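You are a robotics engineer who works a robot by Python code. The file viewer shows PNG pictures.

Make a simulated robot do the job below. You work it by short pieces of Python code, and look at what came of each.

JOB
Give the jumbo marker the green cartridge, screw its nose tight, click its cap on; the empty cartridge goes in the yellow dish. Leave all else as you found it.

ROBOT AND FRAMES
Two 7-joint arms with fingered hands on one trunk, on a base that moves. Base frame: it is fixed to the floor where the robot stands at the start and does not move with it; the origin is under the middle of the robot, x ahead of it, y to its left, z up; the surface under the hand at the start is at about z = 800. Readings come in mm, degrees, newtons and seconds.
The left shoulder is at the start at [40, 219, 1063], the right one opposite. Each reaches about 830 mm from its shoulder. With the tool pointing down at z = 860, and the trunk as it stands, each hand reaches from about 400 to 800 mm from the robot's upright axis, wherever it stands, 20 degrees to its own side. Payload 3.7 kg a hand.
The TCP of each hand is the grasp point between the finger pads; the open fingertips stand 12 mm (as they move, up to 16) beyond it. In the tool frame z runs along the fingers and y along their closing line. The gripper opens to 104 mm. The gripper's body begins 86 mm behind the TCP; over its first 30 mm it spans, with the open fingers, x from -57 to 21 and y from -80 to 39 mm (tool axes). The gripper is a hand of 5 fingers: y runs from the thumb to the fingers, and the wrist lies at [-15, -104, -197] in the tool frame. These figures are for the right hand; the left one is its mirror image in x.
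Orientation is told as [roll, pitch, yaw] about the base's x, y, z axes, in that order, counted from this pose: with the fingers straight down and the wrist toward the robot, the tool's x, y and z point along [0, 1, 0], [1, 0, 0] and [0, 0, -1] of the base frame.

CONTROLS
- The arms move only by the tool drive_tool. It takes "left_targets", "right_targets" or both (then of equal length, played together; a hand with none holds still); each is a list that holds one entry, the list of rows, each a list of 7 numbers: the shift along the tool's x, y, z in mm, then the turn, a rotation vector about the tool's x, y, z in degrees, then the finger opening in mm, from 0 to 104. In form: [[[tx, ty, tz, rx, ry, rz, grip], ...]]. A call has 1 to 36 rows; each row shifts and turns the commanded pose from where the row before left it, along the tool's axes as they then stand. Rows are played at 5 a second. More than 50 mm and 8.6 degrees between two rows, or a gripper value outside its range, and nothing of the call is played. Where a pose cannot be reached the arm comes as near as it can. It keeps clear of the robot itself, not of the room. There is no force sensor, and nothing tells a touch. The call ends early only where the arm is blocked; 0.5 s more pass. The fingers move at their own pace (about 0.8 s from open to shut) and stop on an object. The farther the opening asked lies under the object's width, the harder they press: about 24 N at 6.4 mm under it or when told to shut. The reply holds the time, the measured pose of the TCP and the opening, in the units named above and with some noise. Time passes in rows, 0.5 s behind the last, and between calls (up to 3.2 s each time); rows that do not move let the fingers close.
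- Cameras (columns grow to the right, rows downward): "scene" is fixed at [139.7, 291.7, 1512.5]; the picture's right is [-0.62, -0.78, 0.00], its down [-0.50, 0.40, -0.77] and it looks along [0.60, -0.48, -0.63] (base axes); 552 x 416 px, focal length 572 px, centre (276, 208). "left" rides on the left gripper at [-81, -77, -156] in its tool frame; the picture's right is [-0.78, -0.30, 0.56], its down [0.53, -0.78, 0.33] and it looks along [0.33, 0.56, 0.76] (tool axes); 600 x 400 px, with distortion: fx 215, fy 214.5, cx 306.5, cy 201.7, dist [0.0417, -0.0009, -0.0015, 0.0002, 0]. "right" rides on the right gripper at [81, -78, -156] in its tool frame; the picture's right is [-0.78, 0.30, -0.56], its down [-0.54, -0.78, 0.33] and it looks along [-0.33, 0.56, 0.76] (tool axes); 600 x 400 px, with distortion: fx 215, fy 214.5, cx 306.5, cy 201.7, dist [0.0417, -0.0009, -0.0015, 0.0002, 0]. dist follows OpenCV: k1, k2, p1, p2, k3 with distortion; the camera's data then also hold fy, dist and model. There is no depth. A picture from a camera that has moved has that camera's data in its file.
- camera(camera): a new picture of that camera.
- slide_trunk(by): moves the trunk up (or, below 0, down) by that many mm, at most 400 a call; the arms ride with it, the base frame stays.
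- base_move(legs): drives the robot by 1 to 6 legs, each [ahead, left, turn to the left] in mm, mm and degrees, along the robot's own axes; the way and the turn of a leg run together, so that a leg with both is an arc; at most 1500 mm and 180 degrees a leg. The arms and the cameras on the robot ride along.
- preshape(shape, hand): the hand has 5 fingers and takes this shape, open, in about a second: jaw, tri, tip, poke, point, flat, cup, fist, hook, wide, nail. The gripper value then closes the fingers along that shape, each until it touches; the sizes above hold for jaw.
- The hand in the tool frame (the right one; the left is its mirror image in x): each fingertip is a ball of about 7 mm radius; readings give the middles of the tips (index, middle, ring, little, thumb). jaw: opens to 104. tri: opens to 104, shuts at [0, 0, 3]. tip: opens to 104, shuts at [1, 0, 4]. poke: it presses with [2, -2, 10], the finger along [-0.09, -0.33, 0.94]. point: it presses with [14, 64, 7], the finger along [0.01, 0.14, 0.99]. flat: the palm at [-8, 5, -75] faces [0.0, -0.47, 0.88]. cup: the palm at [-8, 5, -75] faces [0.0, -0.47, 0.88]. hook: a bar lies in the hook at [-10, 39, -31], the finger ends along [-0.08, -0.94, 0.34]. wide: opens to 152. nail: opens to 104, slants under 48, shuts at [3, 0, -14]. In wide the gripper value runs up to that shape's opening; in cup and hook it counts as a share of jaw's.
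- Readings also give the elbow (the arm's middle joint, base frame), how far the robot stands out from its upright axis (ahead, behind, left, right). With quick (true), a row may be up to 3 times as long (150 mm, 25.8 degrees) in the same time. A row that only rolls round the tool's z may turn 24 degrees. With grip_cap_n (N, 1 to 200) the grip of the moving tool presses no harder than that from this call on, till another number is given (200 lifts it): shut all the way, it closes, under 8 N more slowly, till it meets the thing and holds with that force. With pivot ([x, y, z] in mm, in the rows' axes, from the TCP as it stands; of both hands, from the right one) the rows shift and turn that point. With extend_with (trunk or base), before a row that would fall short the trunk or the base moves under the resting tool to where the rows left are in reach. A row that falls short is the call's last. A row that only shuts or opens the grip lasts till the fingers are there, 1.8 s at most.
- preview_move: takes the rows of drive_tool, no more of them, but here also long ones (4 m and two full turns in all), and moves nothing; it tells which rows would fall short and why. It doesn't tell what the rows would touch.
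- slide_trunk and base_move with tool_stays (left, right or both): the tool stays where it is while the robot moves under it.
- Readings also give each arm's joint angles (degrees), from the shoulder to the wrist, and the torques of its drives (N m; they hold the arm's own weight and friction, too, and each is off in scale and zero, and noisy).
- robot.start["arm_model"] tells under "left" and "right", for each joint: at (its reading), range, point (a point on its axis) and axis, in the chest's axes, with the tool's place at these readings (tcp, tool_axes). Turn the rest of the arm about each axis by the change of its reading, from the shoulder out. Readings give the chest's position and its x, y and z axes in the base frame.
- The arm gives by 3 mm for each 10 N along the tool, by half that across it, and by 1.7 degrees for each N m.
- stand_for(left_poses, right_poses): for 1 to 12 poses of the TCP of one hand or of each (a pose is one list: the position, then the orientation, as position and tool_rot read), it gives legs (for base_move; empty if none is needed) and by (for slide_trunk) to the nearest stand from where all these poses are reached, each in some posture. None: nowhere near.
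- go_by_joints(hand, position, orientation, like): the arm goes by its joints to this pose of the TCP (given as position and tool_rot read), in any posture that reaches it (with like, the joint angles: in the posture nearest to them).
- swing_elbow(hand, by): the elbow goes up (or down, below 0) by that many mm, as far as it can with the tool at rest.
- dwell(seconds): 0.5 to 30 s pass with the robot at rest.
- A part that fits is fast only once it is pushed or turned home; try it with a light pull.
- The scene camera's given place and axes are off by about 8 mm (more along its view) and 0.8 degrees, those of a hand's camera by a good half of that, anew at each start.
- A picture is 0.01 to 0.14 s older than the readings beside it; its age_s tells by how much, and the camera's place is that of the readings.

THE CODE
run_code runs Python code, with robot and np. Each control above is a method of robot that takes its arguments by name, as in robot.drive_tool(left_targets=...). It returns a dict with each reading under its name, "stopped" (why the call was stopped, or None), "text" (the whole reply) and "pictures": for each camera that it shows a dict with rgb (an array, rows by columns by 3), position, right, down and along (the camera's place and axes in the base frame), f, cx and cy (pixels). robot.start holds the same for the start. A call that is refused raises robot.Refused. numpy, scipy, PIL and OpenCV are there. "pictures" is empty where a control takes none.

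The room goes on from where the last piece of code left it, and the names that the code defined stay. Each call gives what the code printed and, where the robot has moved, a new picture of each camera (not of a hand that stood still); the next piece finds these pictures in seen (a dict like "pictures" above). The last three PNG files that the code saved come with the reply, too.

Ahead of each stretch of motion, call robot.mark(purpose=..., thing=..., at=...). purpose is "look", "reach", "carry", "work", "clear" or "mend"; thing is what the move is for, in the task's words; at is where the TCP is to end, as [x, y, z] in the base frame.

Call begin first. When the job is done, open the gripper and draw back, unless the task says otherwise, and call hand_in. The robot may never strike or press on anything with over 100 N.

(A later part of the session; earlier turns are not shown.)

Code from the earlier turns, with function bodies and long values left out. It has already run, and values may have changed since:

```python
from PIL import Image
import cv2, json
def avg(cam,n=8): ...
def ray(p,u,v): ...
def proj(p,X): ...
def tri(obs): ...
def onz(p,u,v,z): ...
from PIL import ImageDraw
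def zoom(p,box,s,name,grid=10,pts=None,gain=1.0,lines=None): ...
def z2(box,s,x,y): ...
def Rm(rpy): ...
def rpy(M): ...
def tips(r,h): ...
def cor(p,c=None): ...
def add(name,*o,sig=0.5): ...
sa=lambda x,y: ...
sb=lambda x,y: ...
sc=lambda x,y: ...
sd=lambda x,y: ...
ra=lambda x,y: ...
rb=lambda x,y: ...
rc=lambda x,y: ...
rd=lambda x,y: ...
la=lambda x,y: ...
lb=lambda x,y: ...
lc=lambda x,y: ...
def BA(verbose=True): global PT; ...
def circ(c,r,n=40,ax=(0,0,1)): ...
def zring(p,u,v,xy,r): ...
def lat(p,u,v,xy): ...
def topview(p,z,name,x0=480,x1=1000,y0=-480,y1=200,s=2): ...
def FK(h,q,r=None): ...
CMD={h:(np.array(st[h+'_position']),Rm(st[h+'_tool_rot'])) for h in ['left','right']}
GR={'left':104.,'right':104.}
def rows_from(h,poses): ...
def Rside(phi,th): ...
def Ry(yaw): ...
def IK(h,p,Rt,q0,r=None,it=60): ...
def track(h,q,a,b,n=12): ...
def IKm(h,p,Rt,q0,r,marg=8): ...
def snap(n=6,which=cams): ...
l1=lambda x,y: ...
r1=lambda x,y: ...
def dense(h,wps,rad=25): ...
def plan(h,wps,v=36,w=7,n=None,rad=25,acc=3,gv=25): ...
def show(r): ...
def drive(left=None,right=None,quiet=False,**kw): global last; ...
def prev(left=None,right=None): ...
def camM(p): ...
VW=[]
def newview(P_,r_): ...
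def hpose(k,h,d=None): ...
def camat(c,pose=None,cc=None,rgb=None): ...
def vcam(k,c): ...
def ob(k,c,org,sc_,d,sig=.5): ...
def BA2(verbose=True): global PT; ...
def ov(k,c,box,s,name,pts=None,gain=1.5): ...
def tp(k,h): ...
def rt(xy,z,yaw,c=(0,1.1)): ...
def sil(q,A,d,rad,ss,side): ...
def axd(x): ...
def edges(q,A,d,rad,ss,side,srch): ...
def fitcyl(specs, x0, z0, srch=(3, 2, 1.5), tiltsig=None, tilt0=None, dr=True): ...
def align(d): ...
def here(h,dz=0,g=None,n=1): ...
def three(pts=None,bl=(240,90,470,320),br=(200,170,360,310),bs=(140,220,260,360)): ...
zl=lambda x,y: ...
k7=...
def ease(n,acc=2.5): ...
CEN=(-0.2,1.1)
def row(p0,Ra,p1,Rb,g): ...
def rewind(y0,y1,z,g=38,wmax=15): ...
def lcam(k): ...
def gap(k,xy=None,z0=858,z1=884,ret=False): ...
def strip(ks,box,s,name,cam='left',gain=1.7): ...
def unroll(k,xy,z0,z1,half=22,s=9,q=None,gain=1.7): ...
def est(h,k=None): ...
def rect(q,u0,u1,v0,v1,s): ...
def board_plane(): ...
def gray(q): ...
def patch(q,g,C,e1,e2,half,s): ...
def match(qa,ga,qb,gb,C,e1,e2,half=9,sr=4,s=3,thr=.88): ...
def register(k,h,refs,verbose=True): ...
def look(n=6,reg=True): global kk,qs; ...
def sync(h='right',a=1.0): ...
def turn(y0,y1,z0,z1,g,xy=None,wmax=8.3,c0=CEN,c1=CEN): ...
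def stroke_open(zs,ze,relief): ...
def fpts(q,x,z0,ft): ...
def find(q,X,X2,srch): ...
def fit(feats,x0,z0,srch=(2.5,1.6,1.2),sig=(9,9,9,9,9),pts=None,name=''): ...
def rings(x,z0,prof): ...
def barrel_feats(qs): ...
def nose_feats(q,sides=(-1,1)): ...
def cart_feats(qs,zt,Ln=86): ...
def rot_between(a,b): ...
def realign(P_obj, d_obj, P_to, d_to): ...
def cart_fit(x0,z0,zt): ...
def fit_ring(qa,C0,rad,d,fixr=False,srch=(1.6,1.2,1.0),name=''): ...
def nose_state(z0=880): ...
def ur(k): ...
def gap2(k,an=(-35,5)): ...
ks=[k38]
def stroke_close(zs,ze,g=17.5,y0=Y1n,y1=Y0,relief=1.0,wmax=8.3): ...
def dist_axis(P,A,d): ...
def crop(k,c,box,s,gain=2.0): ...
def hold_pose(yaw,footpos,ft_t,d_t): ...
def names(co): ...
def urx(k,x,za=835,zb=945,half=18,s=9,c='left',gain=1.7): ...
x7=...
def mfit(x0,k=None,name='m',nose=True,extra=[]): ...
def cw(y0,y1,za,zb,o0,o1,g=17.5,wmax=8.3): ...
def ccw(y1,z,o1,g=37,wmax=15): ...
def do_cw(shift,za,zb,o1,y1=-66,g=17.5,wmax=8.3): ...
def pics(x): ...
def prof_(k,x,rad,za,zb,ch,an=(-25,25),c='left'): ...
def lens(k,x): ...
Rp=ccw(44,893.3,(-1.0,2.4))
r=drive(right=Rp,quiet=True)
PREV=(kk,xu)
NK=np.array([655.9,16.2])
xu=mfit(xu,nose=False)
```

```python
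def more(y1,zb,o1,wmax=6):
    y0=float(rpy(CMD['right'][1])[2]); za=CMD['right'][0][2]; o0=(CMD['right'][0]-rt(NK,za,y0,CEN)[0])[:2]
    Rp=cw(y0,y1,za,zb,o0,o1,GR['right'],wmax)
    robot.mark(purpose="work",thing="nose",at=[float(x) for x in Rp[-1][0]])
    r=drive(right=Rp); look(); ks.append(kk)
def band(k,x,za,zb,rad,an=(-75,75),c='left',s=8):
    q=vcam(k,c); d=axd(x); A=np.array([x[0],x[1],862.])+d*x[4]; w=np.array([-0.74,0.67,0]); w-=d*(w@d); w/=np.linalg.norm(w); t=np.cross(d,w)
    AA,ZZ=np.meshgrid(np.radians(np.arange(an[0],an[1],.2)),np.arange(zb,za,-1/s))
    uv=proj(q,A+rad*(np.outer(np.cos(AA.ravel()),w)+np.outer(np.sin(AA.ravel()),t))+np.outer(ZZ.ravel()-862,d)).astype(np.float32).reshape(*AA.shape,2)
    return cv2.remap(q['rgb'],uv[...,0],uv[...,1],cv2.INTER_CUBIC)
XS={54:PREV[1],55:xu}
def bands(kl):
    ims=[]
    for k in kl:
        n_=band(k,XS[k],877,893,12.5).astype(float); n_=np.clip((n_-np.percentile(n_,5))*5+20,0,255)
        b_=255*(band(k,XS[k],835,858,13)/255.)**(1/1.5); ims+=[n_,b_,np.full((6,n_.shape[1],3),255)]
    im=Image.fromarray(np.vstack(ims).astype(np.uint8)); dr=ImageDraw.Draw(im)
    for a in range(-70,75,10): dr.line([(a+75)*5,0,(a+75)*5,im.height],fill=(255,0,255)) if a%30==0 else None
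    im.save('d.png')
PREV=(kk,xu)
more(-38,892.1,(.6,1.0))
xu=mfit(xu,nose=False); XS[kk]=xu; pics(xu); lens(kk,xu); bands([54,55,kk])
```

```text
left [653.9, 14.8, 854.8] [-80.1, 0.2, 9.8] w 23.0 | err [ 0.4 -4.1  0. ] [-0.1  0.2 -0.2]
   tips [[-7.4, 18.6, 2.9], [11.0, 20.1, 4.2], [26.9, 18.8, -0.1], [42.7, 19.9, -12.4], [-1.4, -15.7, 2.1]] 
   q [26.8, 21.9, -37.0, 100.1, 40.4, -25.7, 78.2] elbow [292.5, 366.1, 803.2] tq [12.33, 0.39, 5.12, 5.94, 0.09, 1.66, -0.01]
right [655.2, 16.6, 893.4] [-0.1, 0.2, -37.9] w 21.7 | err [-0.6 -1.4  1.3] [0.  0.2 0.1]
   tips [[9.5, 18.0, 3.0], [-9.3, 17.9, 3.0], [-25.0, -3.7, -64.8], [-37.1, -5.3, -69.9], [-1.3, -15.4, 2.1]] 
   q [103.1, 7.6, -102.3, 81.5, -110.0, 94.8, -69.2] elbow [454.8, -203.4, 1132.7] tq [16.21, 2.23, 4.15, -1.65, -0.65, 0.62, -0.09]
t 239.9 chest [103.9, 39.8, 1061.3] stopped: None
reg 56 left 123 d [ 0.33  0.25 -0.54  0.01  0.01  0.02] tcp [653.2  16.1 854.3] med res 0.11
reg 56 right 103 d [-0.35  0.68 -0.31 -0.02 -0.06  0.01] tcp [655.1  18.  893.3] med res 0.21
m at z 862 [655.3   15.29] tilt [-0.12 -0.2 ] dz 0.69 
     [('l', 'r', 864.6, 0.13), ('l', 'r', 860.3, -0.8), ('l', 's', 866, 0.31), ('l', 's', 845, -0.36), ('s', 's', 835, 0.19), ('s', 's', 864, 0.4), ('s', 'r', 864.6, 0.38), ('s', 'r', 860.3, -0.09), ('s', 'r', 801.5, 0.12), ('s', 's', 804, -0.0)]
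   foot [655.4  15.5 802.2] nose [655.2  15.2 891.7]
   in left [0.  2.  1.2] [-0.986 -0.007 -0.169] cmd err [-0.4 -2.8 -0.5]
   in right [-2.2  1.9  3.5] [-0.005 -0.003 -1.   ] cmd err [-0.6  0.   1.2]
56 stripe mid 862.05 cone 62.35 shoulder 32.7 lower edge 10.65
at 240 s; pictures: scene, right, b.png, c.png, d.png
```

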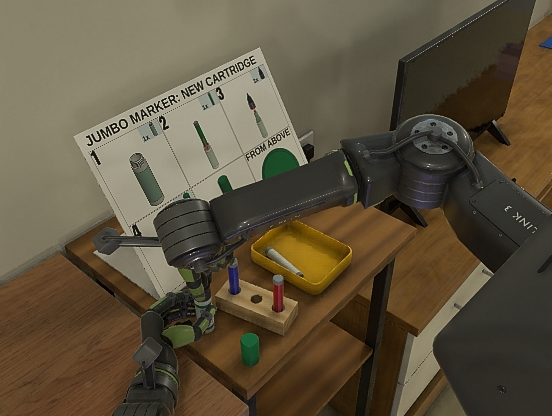

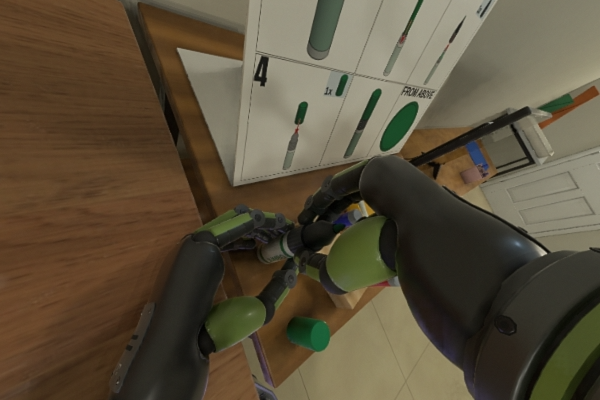

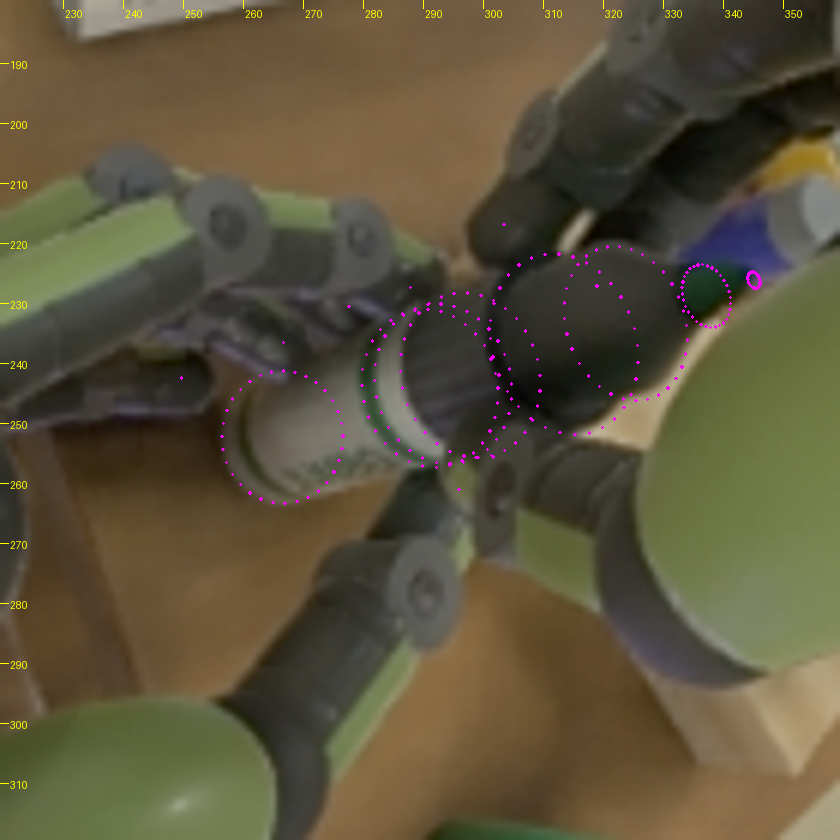

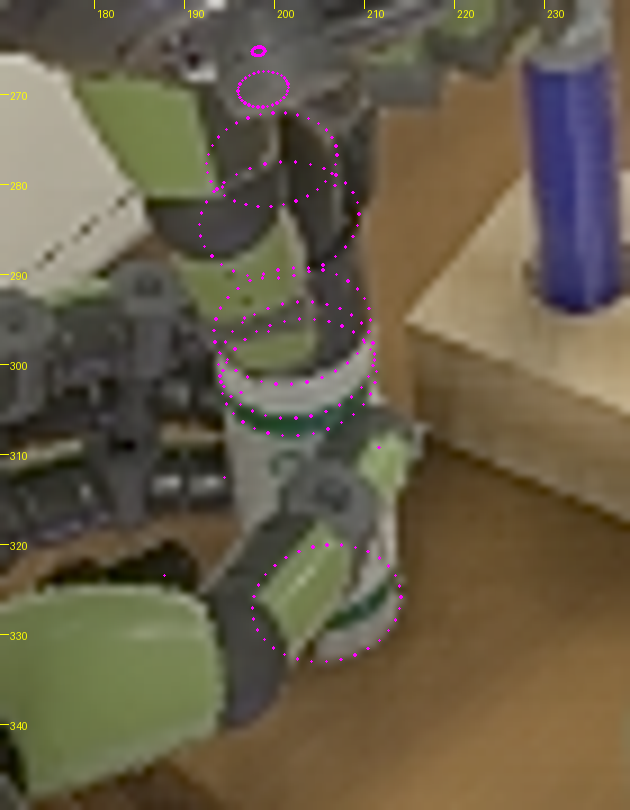

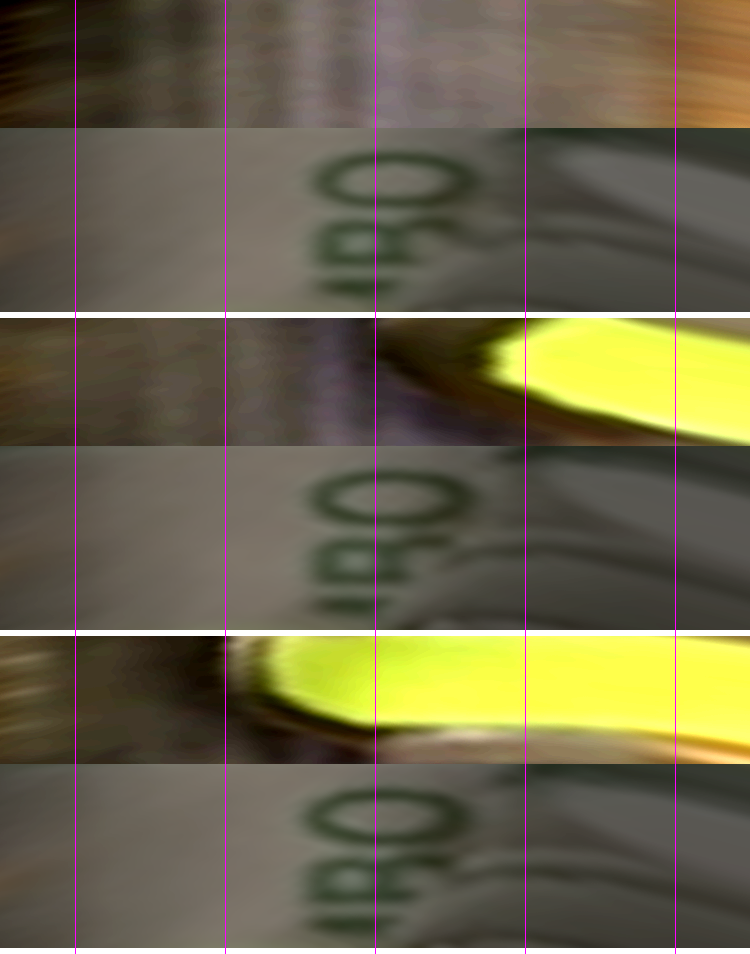

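```python
def band_r(k,x,za,zb,rad,an=(-80,80),s=8):
    q=vcam(k,'right'); Rr=hpose(k,'right')[1]; d=axd(x); A=np.array([x[0],x[1],862.])+d*x[4]; w=Rr@np.array([81,-78,0.]); w-=d*(w@d); w/=np.linalg.norm(w); t=np.cross(d,w)
    AA,ZZ=np.meshgrid(np.radians(np.arange(an[0],an[1],.2)),np.arange(zb,za,-1/s))
    uv=proj(q,A+rad*(np.outer(np.cos(AA.ravel()),w)+np.outer(np.sin(AA.ravel()),t))+np.outer(ZZ.ravel()-862,d)).astype(np.float32).reshape(*AA.shape,2)
    return cv2.remap(q['rgb'],uv[...,0],uv[...,1],cv2.INTER_CUBIC)
def rb_(kl):
    ims=[]
    for k in kl:
        n_=band_r(k,XS[k],870,898,12.5).astype(float); m=np.median(n_[60:160]); n_=np.clip((n_-m)*7+110,0,255); ims+=[n_,np.full((6,n_.shape[1],3),255)]
    Image.fromarray(np.vstack(ims).astype(np.uint8)).save('d.png')
rb_([54,55,56])
Image.fromarray(np.hstack([crop(k,'right',(275,212,320,262),11,2.4) for k in (54,55,56)])).save('a.png')
for k in ks[-6:]+[50,52,54]: print(k,VW[k]['r']['right_tool_rot'],VW[k]['r']['right_joint torques'],VW[k]['r']['left_joint torques'],VW[k]['r']['left_tool_rot'])
```

```text
43 [-0.2, 0.1, -66.1] [16.3, 2.44, 4.25, -1.74, -0.74, 0.24, -0.16] [11.65, -1.53, 4.24, 5.97, -0.03, 1.41, -0.18] [-66.3, -4.0, 9.4]
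49 [-0.3, 0.1, -66.2] [15.29, 2.55, 2.66, -1.22, -0.25, 1.02, -0.22] [12.06, 1.62, 5.53, 4.99, 0.03, 1.3, 0.0] [-80.3, 0.0, 9.9]
51 [-0.1, 0.1, -66.2] [17.07, 2.18, 3.84, -0.85, -0.41, 0.43, -0.14] [11.55, -0.08, 4.67, 6.31, 0.08, 1.39, -0.05] [-80.3, 0.1, 10.0]
53 [-0.2, 0.1, -66.2] [15.3, 2.41, 2.69, -0.54, -0.34, 0.74, -0.22] [12.13, 1.13, 4.7, 4.57, -0.05, 1.27, -0.1] [-80.3, 0.0, 10.0]
55 [0.2, 0.1, -14.0] [16.66, 1.41, 5.08, -1.64, -0.59, 0.09, -0.18] [12.15, 0.13, 4.89, 6.17, 0.1, 1.49, -0.05] [-80.2, 0.1, 10.0]
56 [-0.1, 0.2, -37.9] [16.21, 2.23, 4.15, -1.65, -0.65, 0.62, -0.09] [12.33, 0.39, 5.12, 5.94, 0.09, 1.66, -0.01] [-80.1, 0.2, 9.8]
50 [0.3, 0.2, 44.1] [16.06, 0.44, 6.69, -0.39, -0.33, -0.73, -0.15] [11.57, -0.38, 4.4, 6.1, 0.12, 1.36, -0.07] [-80.3, 0.1, 10.0]
52 [-0.1, 0.0, 44.0] [16.88, 1.64, 6.77, -0.37, -0.24, -0.87, -0.19] [11.75, -0.63, 4.09, 5.41, 0.13, 1.23, -0.09] [-80.2, 0.1, 10.0]
54 [-0.2, 0.2, 43.9] [15.99, 0.56, 6.79, -0.49, -0.23, -0.8, -0.13] [11.41, -0.33, 3.61, 5.58, 0.12, 1.12, -0.12] [-80.2, 0.1, 10.0]
at 240 s; pictures: d.png, a.png
```

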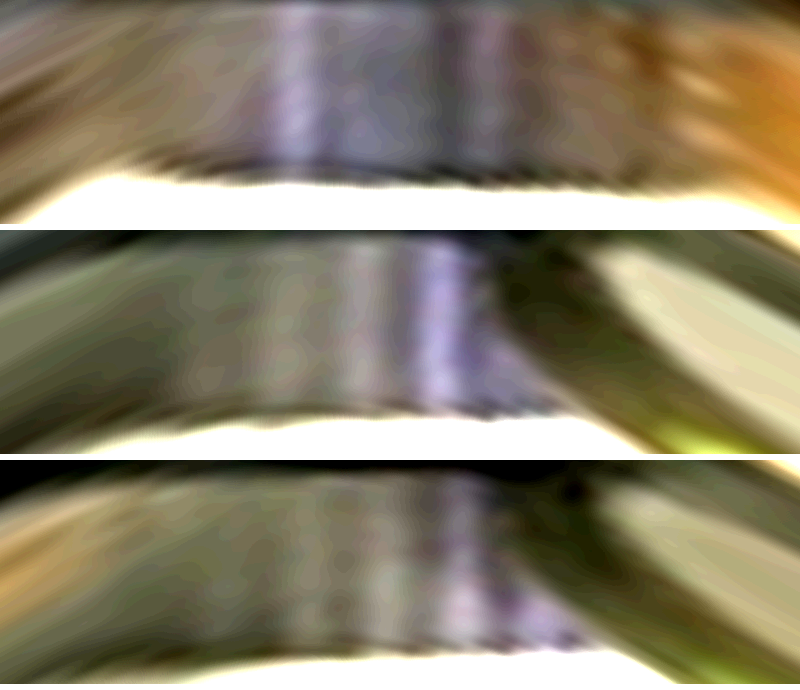

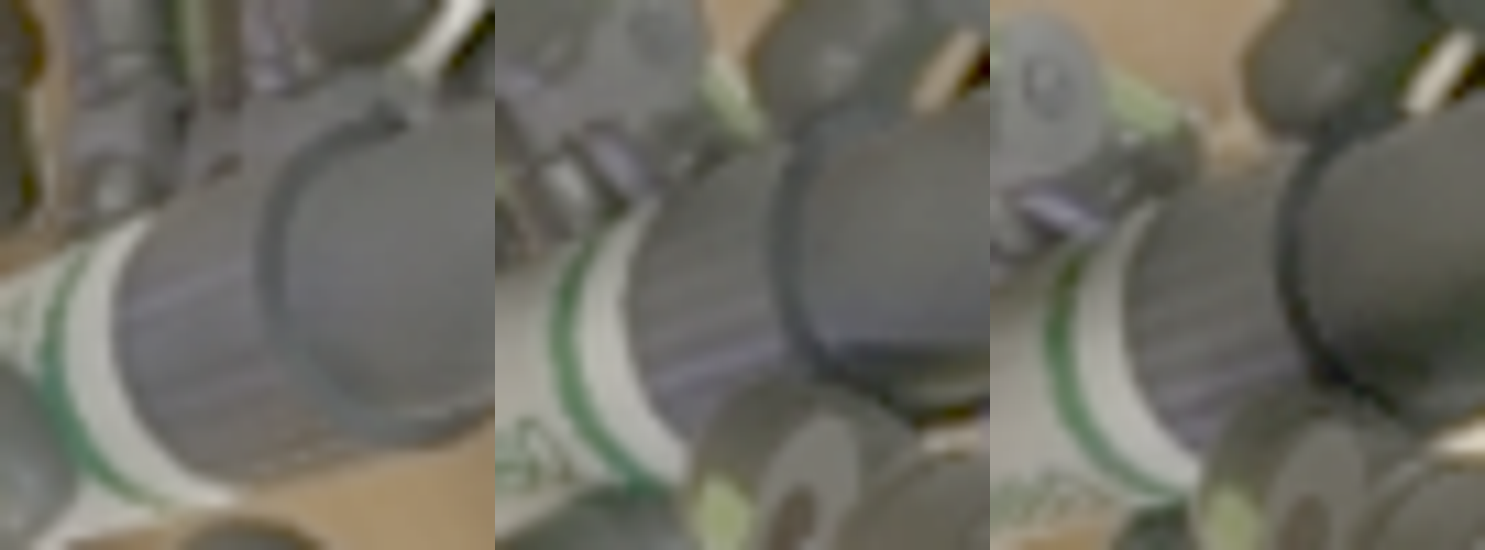

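```python
PREV=(kk,xu)
more(-48,892.0,(.9,1.2),wmax=5)
xu=mfit(xu,nose=False); XS[kk]=xu; lens(kk,xu); bands([55,56,kk]); import shutil; shutil.copy('d.png','b.png'); rb_([55,56,kk])
Image.fromarray(np.hstack([crop(k,'right',(270,205,335,265),7,2.4) for k in (55,56,kk)])).save('a.png')
```

```text
left [654.0, 15.1, 854.6] [-80.1, 0.3, 9.7] w 23.0 | err [ 0.5 -3.8 -0.2] [-0.1  0.3 -0.3]
   tips [[-7.4, 18.6, 2.9], [11.0, 20.1, 4.2], [26.2, 18.2, 0.2], [42.7, 19.9, -12.4], [0.0, -14.7, 2.9]] 
   q [26.9, 21.9, -37.0, 100.0, 40.6, -25.7, 78.1] elbow [292.5, 366.1, 803.2] tq [12.65, 0.8, 5.28, 6.49, 0.15, 1.68, -0.01]
right [655.9, 16.9, 892.7] [-0.1, 0.3, -48.0] w 22.2 | err [-0.3 -1.5  0.7] [0.2 0.3 0. ]
   tips [[7.7, 16.6, 2.8], [-9.3, 17.9, 3.0], [-25.0, -3.7, -64.8], [-37.1, -5.3, -69.9], [-1.7, -15.9, 2.5]] 
   q [102.4, 4.3, -102.2, 76.2, -107.8, 99.6, -63.0] elbow [453.9, -181.8, 1127.3] tq [16.0, 2.6, 4.36, -1.06, -0.52, 0.63, -0.09]
t 240.7 chest [104.0, 40.1, 1061.3] stopped: None
reg 57 left 115 d [ 0.19  0.38 -0.68  0.    0.01  0.02] tcp [653.2  16.5 854.1] med res 0.13
reg 57 right 102 d [-0.16  0.28 -0.09 -0.07 -0.07  0.  ] tcp [655.7  18.2 892.8] med res 0.24
m at z 862 [655.34  15.49] tilt [-0.49 -0.42] dz 0.18 
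     [('l', 'r', 864.6, 0.16), ('l', 'r', 860.3, -0.8), ('l', 's', 866, 0.21), ('l', 's', 845, -0.33), ('s', 's', 835, 0.09), ('s', 's', 864, 0.38), ('s', 'r', 864.6, 0.38), ('s', 'r', 860.3, -0.09), ('s', 'r', 801.5, 0.11), ('s', 's', 804, 0.01)]
   foot [655.9  15.9 801.7] nose [655.1  15.3 891.2]
   in left [0.  2.  1.3] [-0.986 -0.015 -0.166] cmd err [-0.3 -2.4 -0.7]
   in right [-2.4  1.7  3.5] [-0.013 -0.004 -1.   ] cmd err [-0.5 -0.2  0.8]
57 stripe mid 862.05 cone 68.8 shoulder 33.85 lower edge 10.65
at 241 s; pictures: scene, right, b.png, d.png, a.png
```

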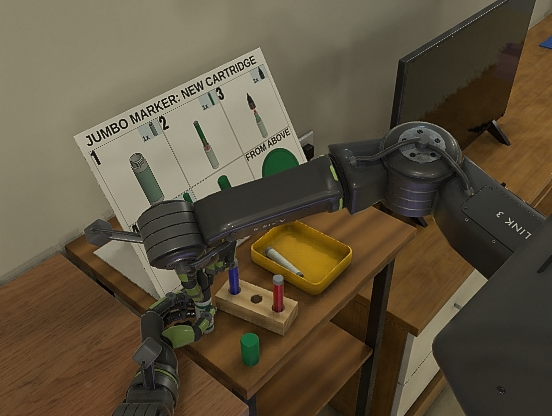

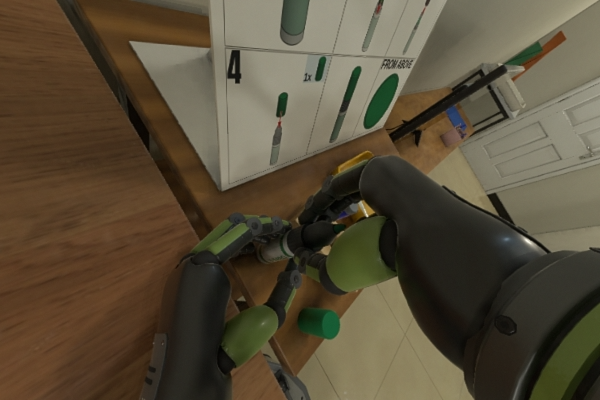

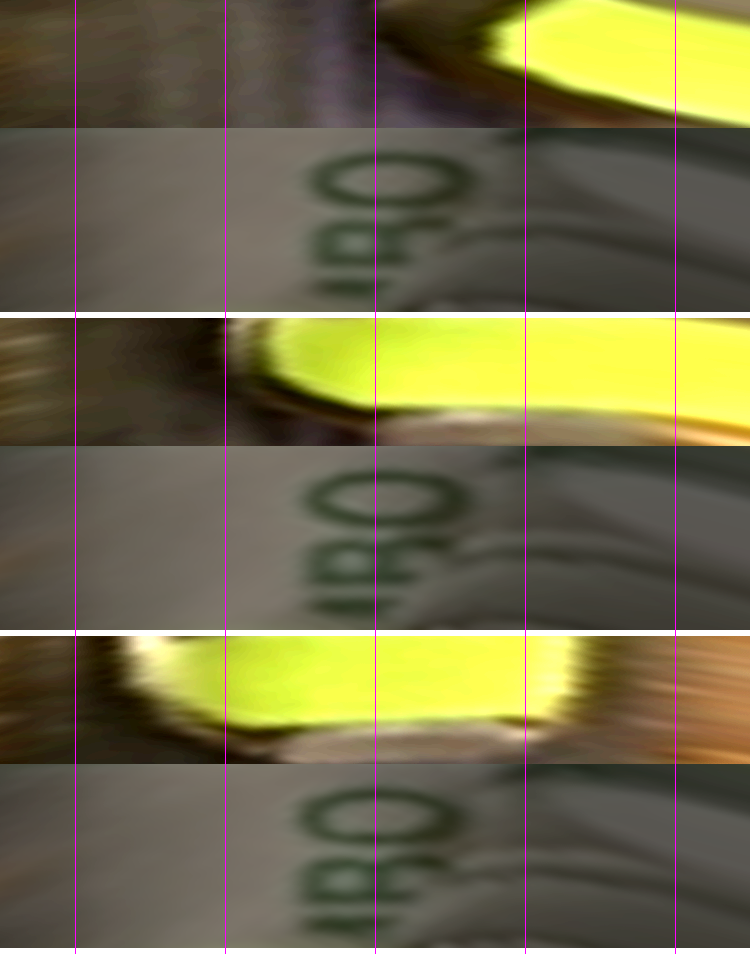

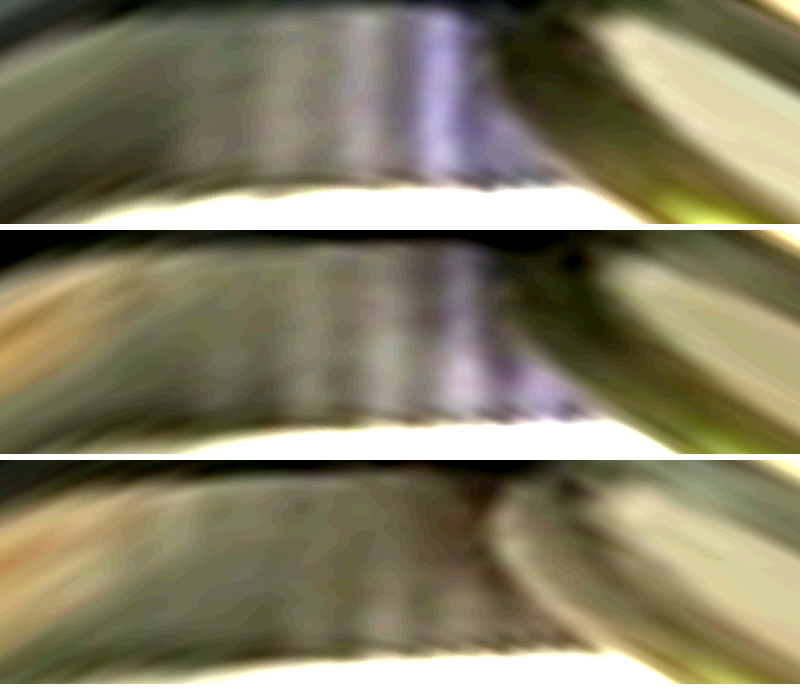

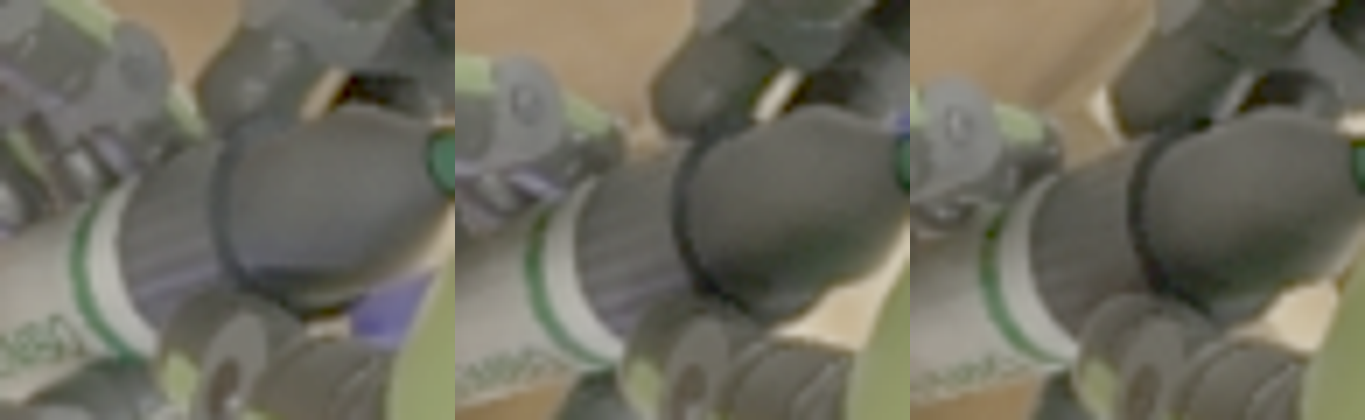

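```python
PREV=(kk,xu)
more(-67,891.9,(1.0,1.4),wmax=6)
xu=mfit(xu,nose=False); XS[kk]=xu; lens(kk,xu); bands([56,57,kk]); shutil.copy('d.png','b.png'); rb_([56,57,kk])
Image.fromarray(np.hstack([urx(k7,x7),urx(55,XS[55]),urx(kk,xu)])).save('a.png')
```

```text
left [653.2, 16.4, 854.8] [-80.2, 0.2, 9.6] w 23.7 | err [-0.3 -2.5  0. ] [-0.2  0.2 -0.4]
   tips [[-5.8, 19.3, 3.0], [11.0, 19.7, 3.3], [26.2, 18.2, 0.2], [42.7, 19.9, -12.4], [0.0, -14.7, 2.9]] 
   q [27.1, 22.1, -37.2, 100.0, 40.9, -25.5, 78.0] elbow [289.0, 364.7, 801.2] tq [12.45, 1.1, 4.63, 4.98, 0.02, 1.43, -0.05]
right [656.3, 16.8, 892.3] [-0.2, 0.3, -66.8] w 21.9 | err [-0.4 -1.9  0.4] [0.2 0.3 0.2]
   tips [[7.8, 16.1, 3.6], [-8.7, 19.3, 3.0], [-25.0, -3.7, -64.8], [-37.1, -5.3, -69.9], [-3.4, -14.8, 1.6]] 
   q [100.8, -2.1, -101.8, 63.5, -103.4, 107.8, -52.6] elbow [453.4, -148.0, 1116.4] tq [16.28, 2.21, 3.71, -1.53, -0.4, 0.99, 0.0]
t 242.2 chest [103.9, 40.1, 1061.3] stopped: None
reg 58 left 94 d [-0.18 -0.54 -1.07  0.02  0.01  0.02] tcp [653.   16.2 854.5] med res 0.1
reg 58 right 82 d [ 1.01  0.37 -0.14 -0.07 -0.01  0.1 ] tcp [657.   18.1 892.7] med res 0.25
m at z 862 [655.09  15.14] tilt [-0.77 -1.48] dz 0.01 
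     [('l', 'r', 864.6, 0.18), ('l', 'r', 860.3, -0.95), ('l', 's', 866, 0.4), ('l', 's', 845, -0.27), ('s', 's', 835, 0.1), ('s', 's', 864, 0.27), ('s', 'r', 864.6, 0.43), ('s', 'r', 860.3, -0.23), ('s', 'r', 801.5, 0.13), ('s', 's', 804, 0.16)]
   foot [655.9  16.7 801.5] nose [654.7  14.4 891. ]
   in left [0.  2.  1.2] [-0.989 -0.02  -0.148] cmd err [-0.5 -2.7 -0.3]
   in right [-3.5  2.5  3.5] [-0.026  0.014 -1.   ] cmd err [ 0.3 -0.6  0.8]
58 stripe mid 862.05 cone 64.45 shoulder 34.95 lower edge 10.55
at 242 s; pictures: scene, right, b.png, d.png, a.png
```

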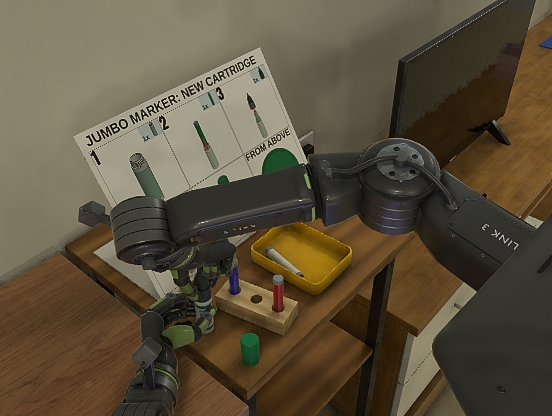

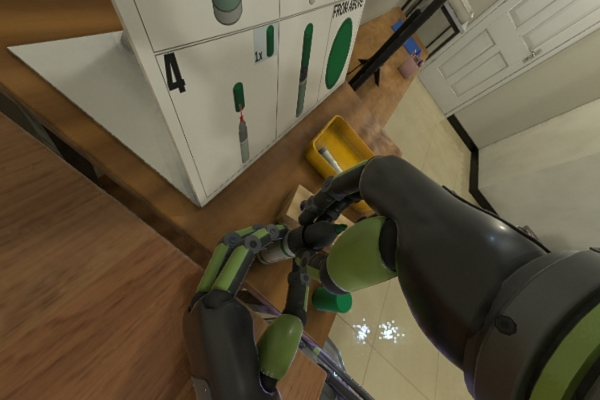

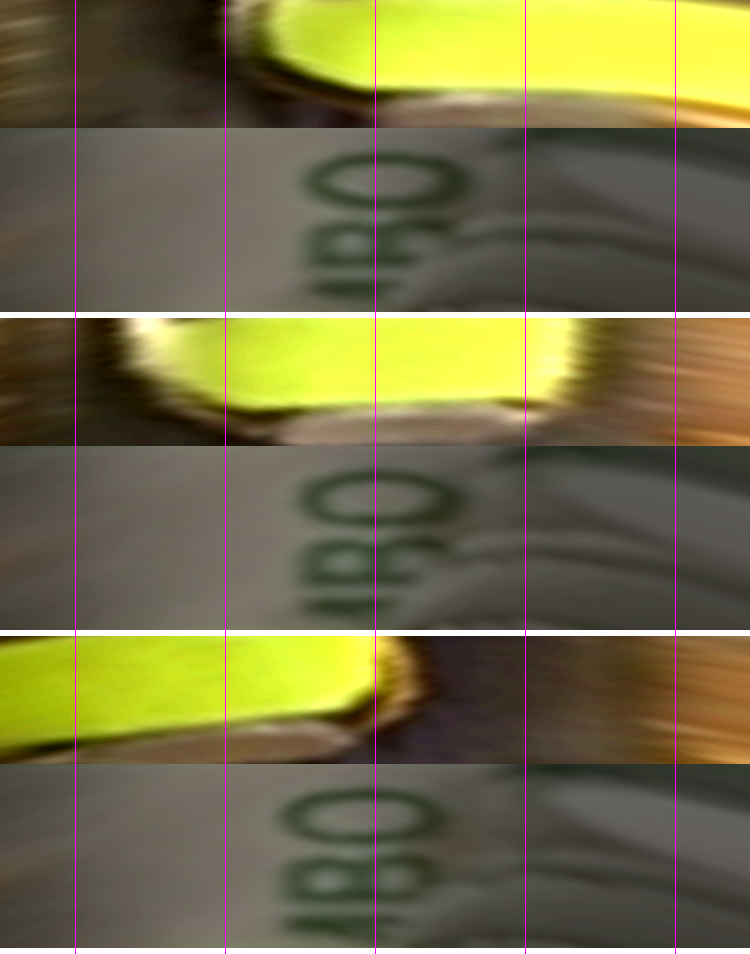

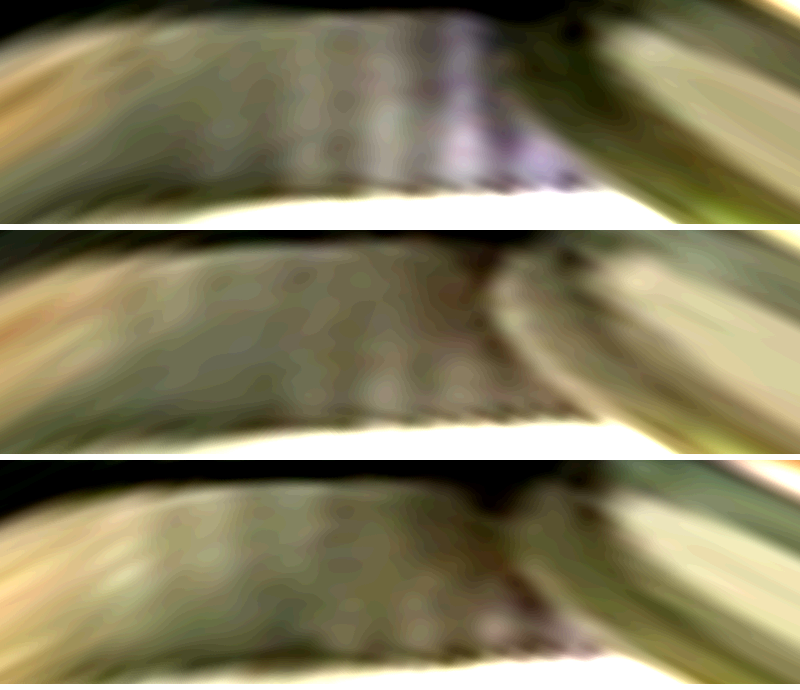

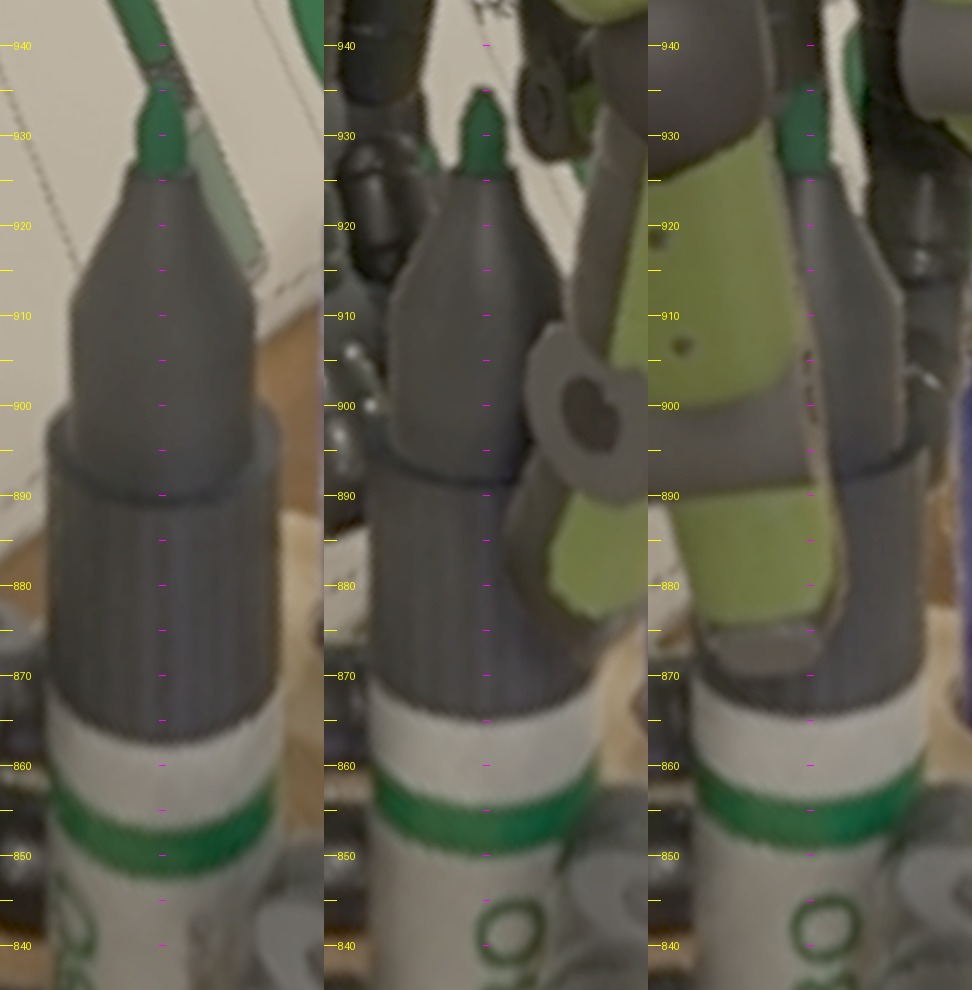

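```python
NK=np.array([655.8,15.6])
Rp=ccw(25,892.8,(-.9,2.2))
robot.mark(purpose="work",thing="nose",at=[float(x) for x in Rp[-1][0]])
r=drive(right=Rp,quiet=True); look()
xu=mfit(xu); XS[kk]=xu; lens(kk,xu); print(r['right_joint torques'],r['left_joint torques'],r['left_fingertips'])
bands([54,58,kk]); shutil.copy('d.png','b.png'); rb_([kk])
Image.fromarray(np.hstack([urx(k7,x7),urx(54,XS[54]),urx(kk,xu)])).save('a.png')
```

```text
reg 59 left 85 d [-0.43 -0.28 -0.18  0.04  0.    0.02] tcp [653.6  16.7 854.1] med res 0.13
reg 59 right 107 d [-0.59  0.03 -0.64 -0.01  0.01 -0.06] tcp [653.1  15.2 893.1] med res 0.33
m at z 862 [655.81  15.89] tilt [-0.65  1.64] dz -0.01 
     [('l', 'r', 864.6, 0.08), ('l', 'r', 860.3, -0.8), ('l', 's', 866, 0.05), ('l', 's', 845, -0.41), ('s', 's', 835, 0.12), ('s', 's', 864, 0.77), ('s', 'r', 864.6, 0.51), ('s', 'r', 860.3, -0.06), ('s', 'r', 801.5, 0.17), ('s', 's', 804, 0.03), ('l', 's', 903, 0.09), ('l', 's', 903, -0.05)]
   foot [656.5  14.2 801.5] nose [655.5  16.7 891. ]
   in left [0.  2.1 1.4] [-0.979 -0.01  -0.202] cmd err [ 0.  -2.3 -0.6]
   in right [0.3 2.8 3.5] [ 0.029 -0.003 -1.   ] cmd err [-0.7 -2.3  0.3]
59 stripe mid 862.0 cone 64.6 shoulder 35.2 lower edge 10.6
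[15.43, 1.71, 6.37, -1.21, -0.54, -0.74, -0.16] [11.44, -0.68, 4.1, 5.59, 0.11, 1.22, -0.14] [[-6.2, 17.6, 2.4], [9.6, 19.4, 2.9], [26.8, 18.1, -0.3], [42.7, 19.9, -12.4], [0.0, -14.7, 2.9]]
at 245 s; pictures: scene, right, b.png, d.png, a.png
```

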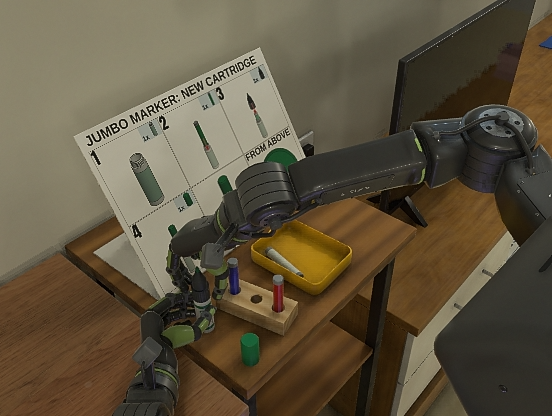

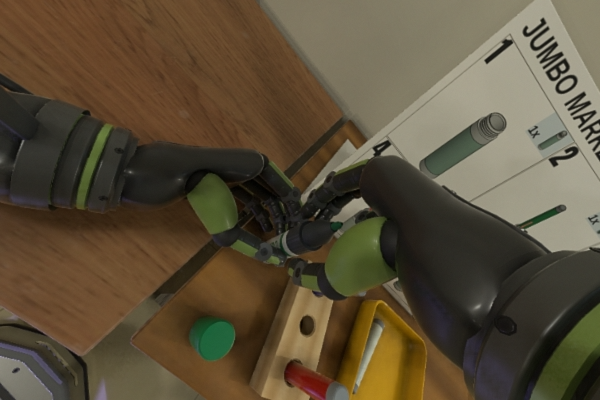

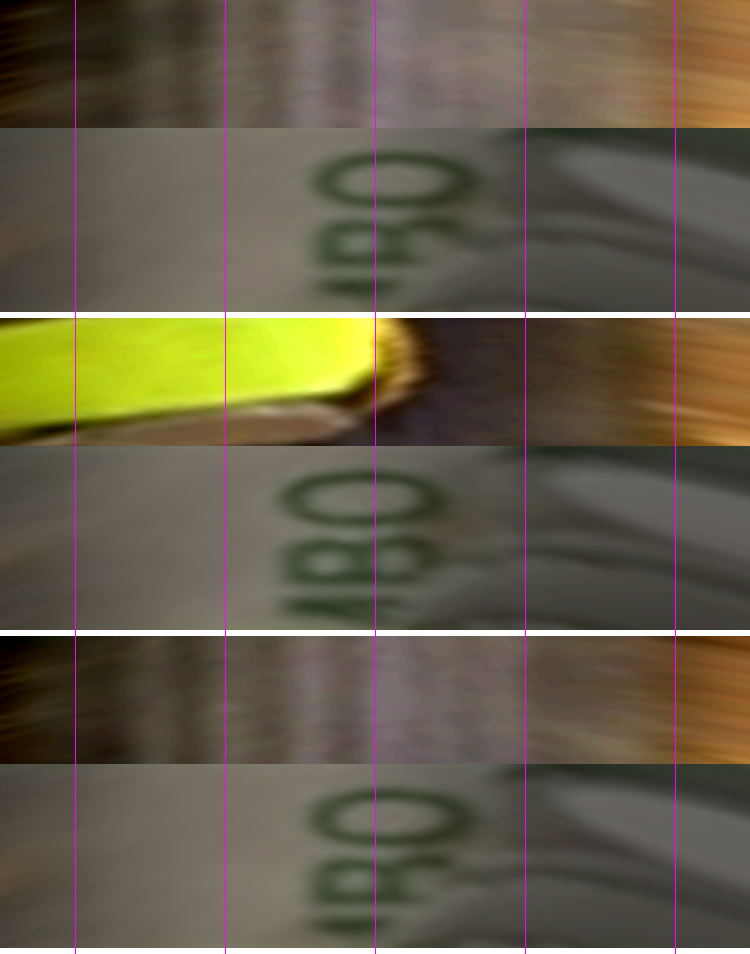

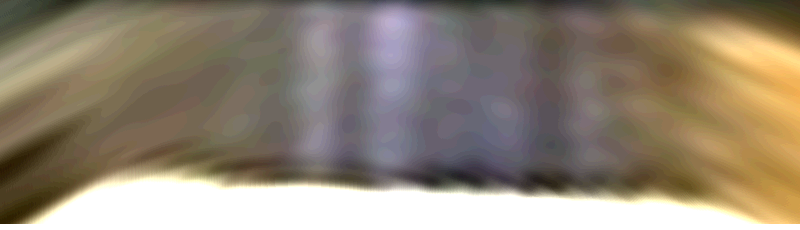

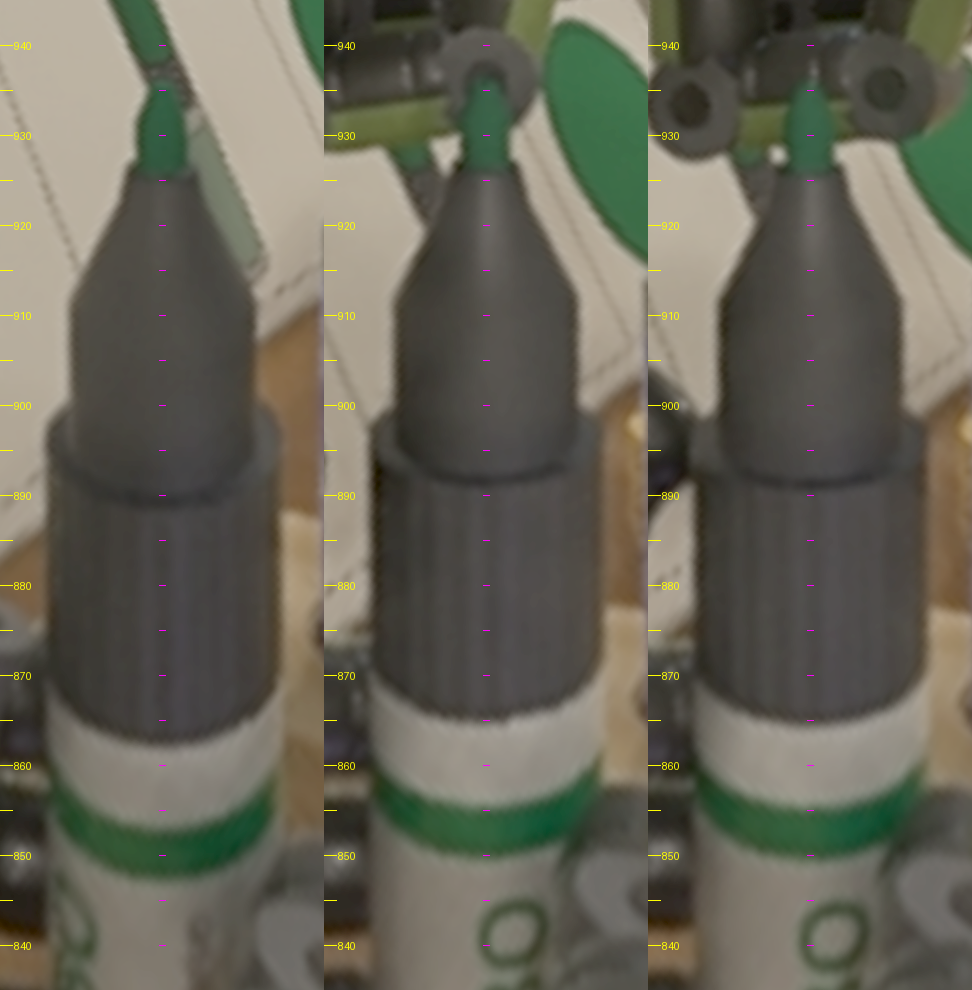

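```python
PREV=(kk,xu); NK=np.array([655.7,16.3])
do_cw((.9,.9),892.8,892.0,(.6,1.3),y1=-3,g=16.5,wmax=6)
xu=mfit(xu,nose=False); XS[kk]=xu; lens(kk,xu)
bands([59,kk]); shutil.copy('d.png','b.png'); rb_([59,kk])
Image.fromarray(np.hstack([urx(k7,x7),urx(59,XS[59]),urx(kk,xu)])).save('a.png')
```

```text
left [652.6, 17.0, 854.6] [-80.1, 0.2, 9.8] w 23.3 | err [-0.9 -1.9 -0.2] [-0.1  0.2 -0.2]
   tips [[-6.8, 18.9, 3.0], [9.5, 20.7, 3.8], [27.2, 18.7, 1.0], [42.7, 19.9, -12.4], [0.0, -14.7, 2.9]] 
   q [27.1, 22.1, -37.2, 99.9, 40.9, -25.5, 78.0] elbow [288.8, 365.0, 799.9] tq [12.09, 1.2, 5.04, 5.28, 0.03, 1.34, -0.08]
right [655.2, 16.2, 893.4] [-0.1, 0.2, -2.9] w 19.3 | err [-0.  -1.7  1.4] [-0.1  0.2  0.1]
   tips [[9.4, 13.9, 2.7], [-8.3, 18.3, 4.8], [-24.8, -4.0, -65.5], [-37.0, -5.4, -69.8], [-2.4, -16.4, 2.5]] 
   q [103.2, 19.0, -101.8, 93.6, -115.1, 75.0, -96.9] elbow [442.8, -264.1, 1129.3] tq [16.23, 1.76, 4.99, -1.4, -0.58, 0.25, -0.18]
t 248.1 chest [103.8, 39.5, 1061.3] stopped: None
reg 60 left 98 d [ 0.17 -0.7  -1.15  0.01  0.03 -0.03] tcp [653.2  15.9 854.1] med res 0.12
reg 60 right 238 d [-0.1  -0.3  -0.1  -0.11 -0.02 -0.05] tcp [654.4  17.6 892.3] med res 0.27
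m at z 862 [655.54  14.75] tilt [-0.17 -0.85] dz -0.17 
     [('l', 'r', 864.6, 0.15), ('l', 'r', 860.3, -0.79), ('l', 's', 866, 0.56), ('l', 's', 845, -0.34), ('s', 's', 835, 0.06), ('s', 's', 864, 0.11), ('s', 'r', 864.6, 0.39), ('s', 'r', 860.3, -0.17), ('s', 'r', 801.5, 0.12), ('s', 's', 804, -0.01)]
   foot [655.7  15.7 801.3] nose [655.5  14.3 890.8]
   in left [0.  2.2 1.5] [-0.987 -0.009 -0.158] cmd err [-0.3 -3.  -0.7]
   in right [-3.2  1.2  3.5] [-0.02  -0.005 -1.   ] cmd err [-0.8 -0.3  0.3]
60 stripe mid 862.05 cone 64.35 shoulder 35.05 lower edge 10.55
at 248 s; pictures: scene, right, b.png, d.png, a.png
```

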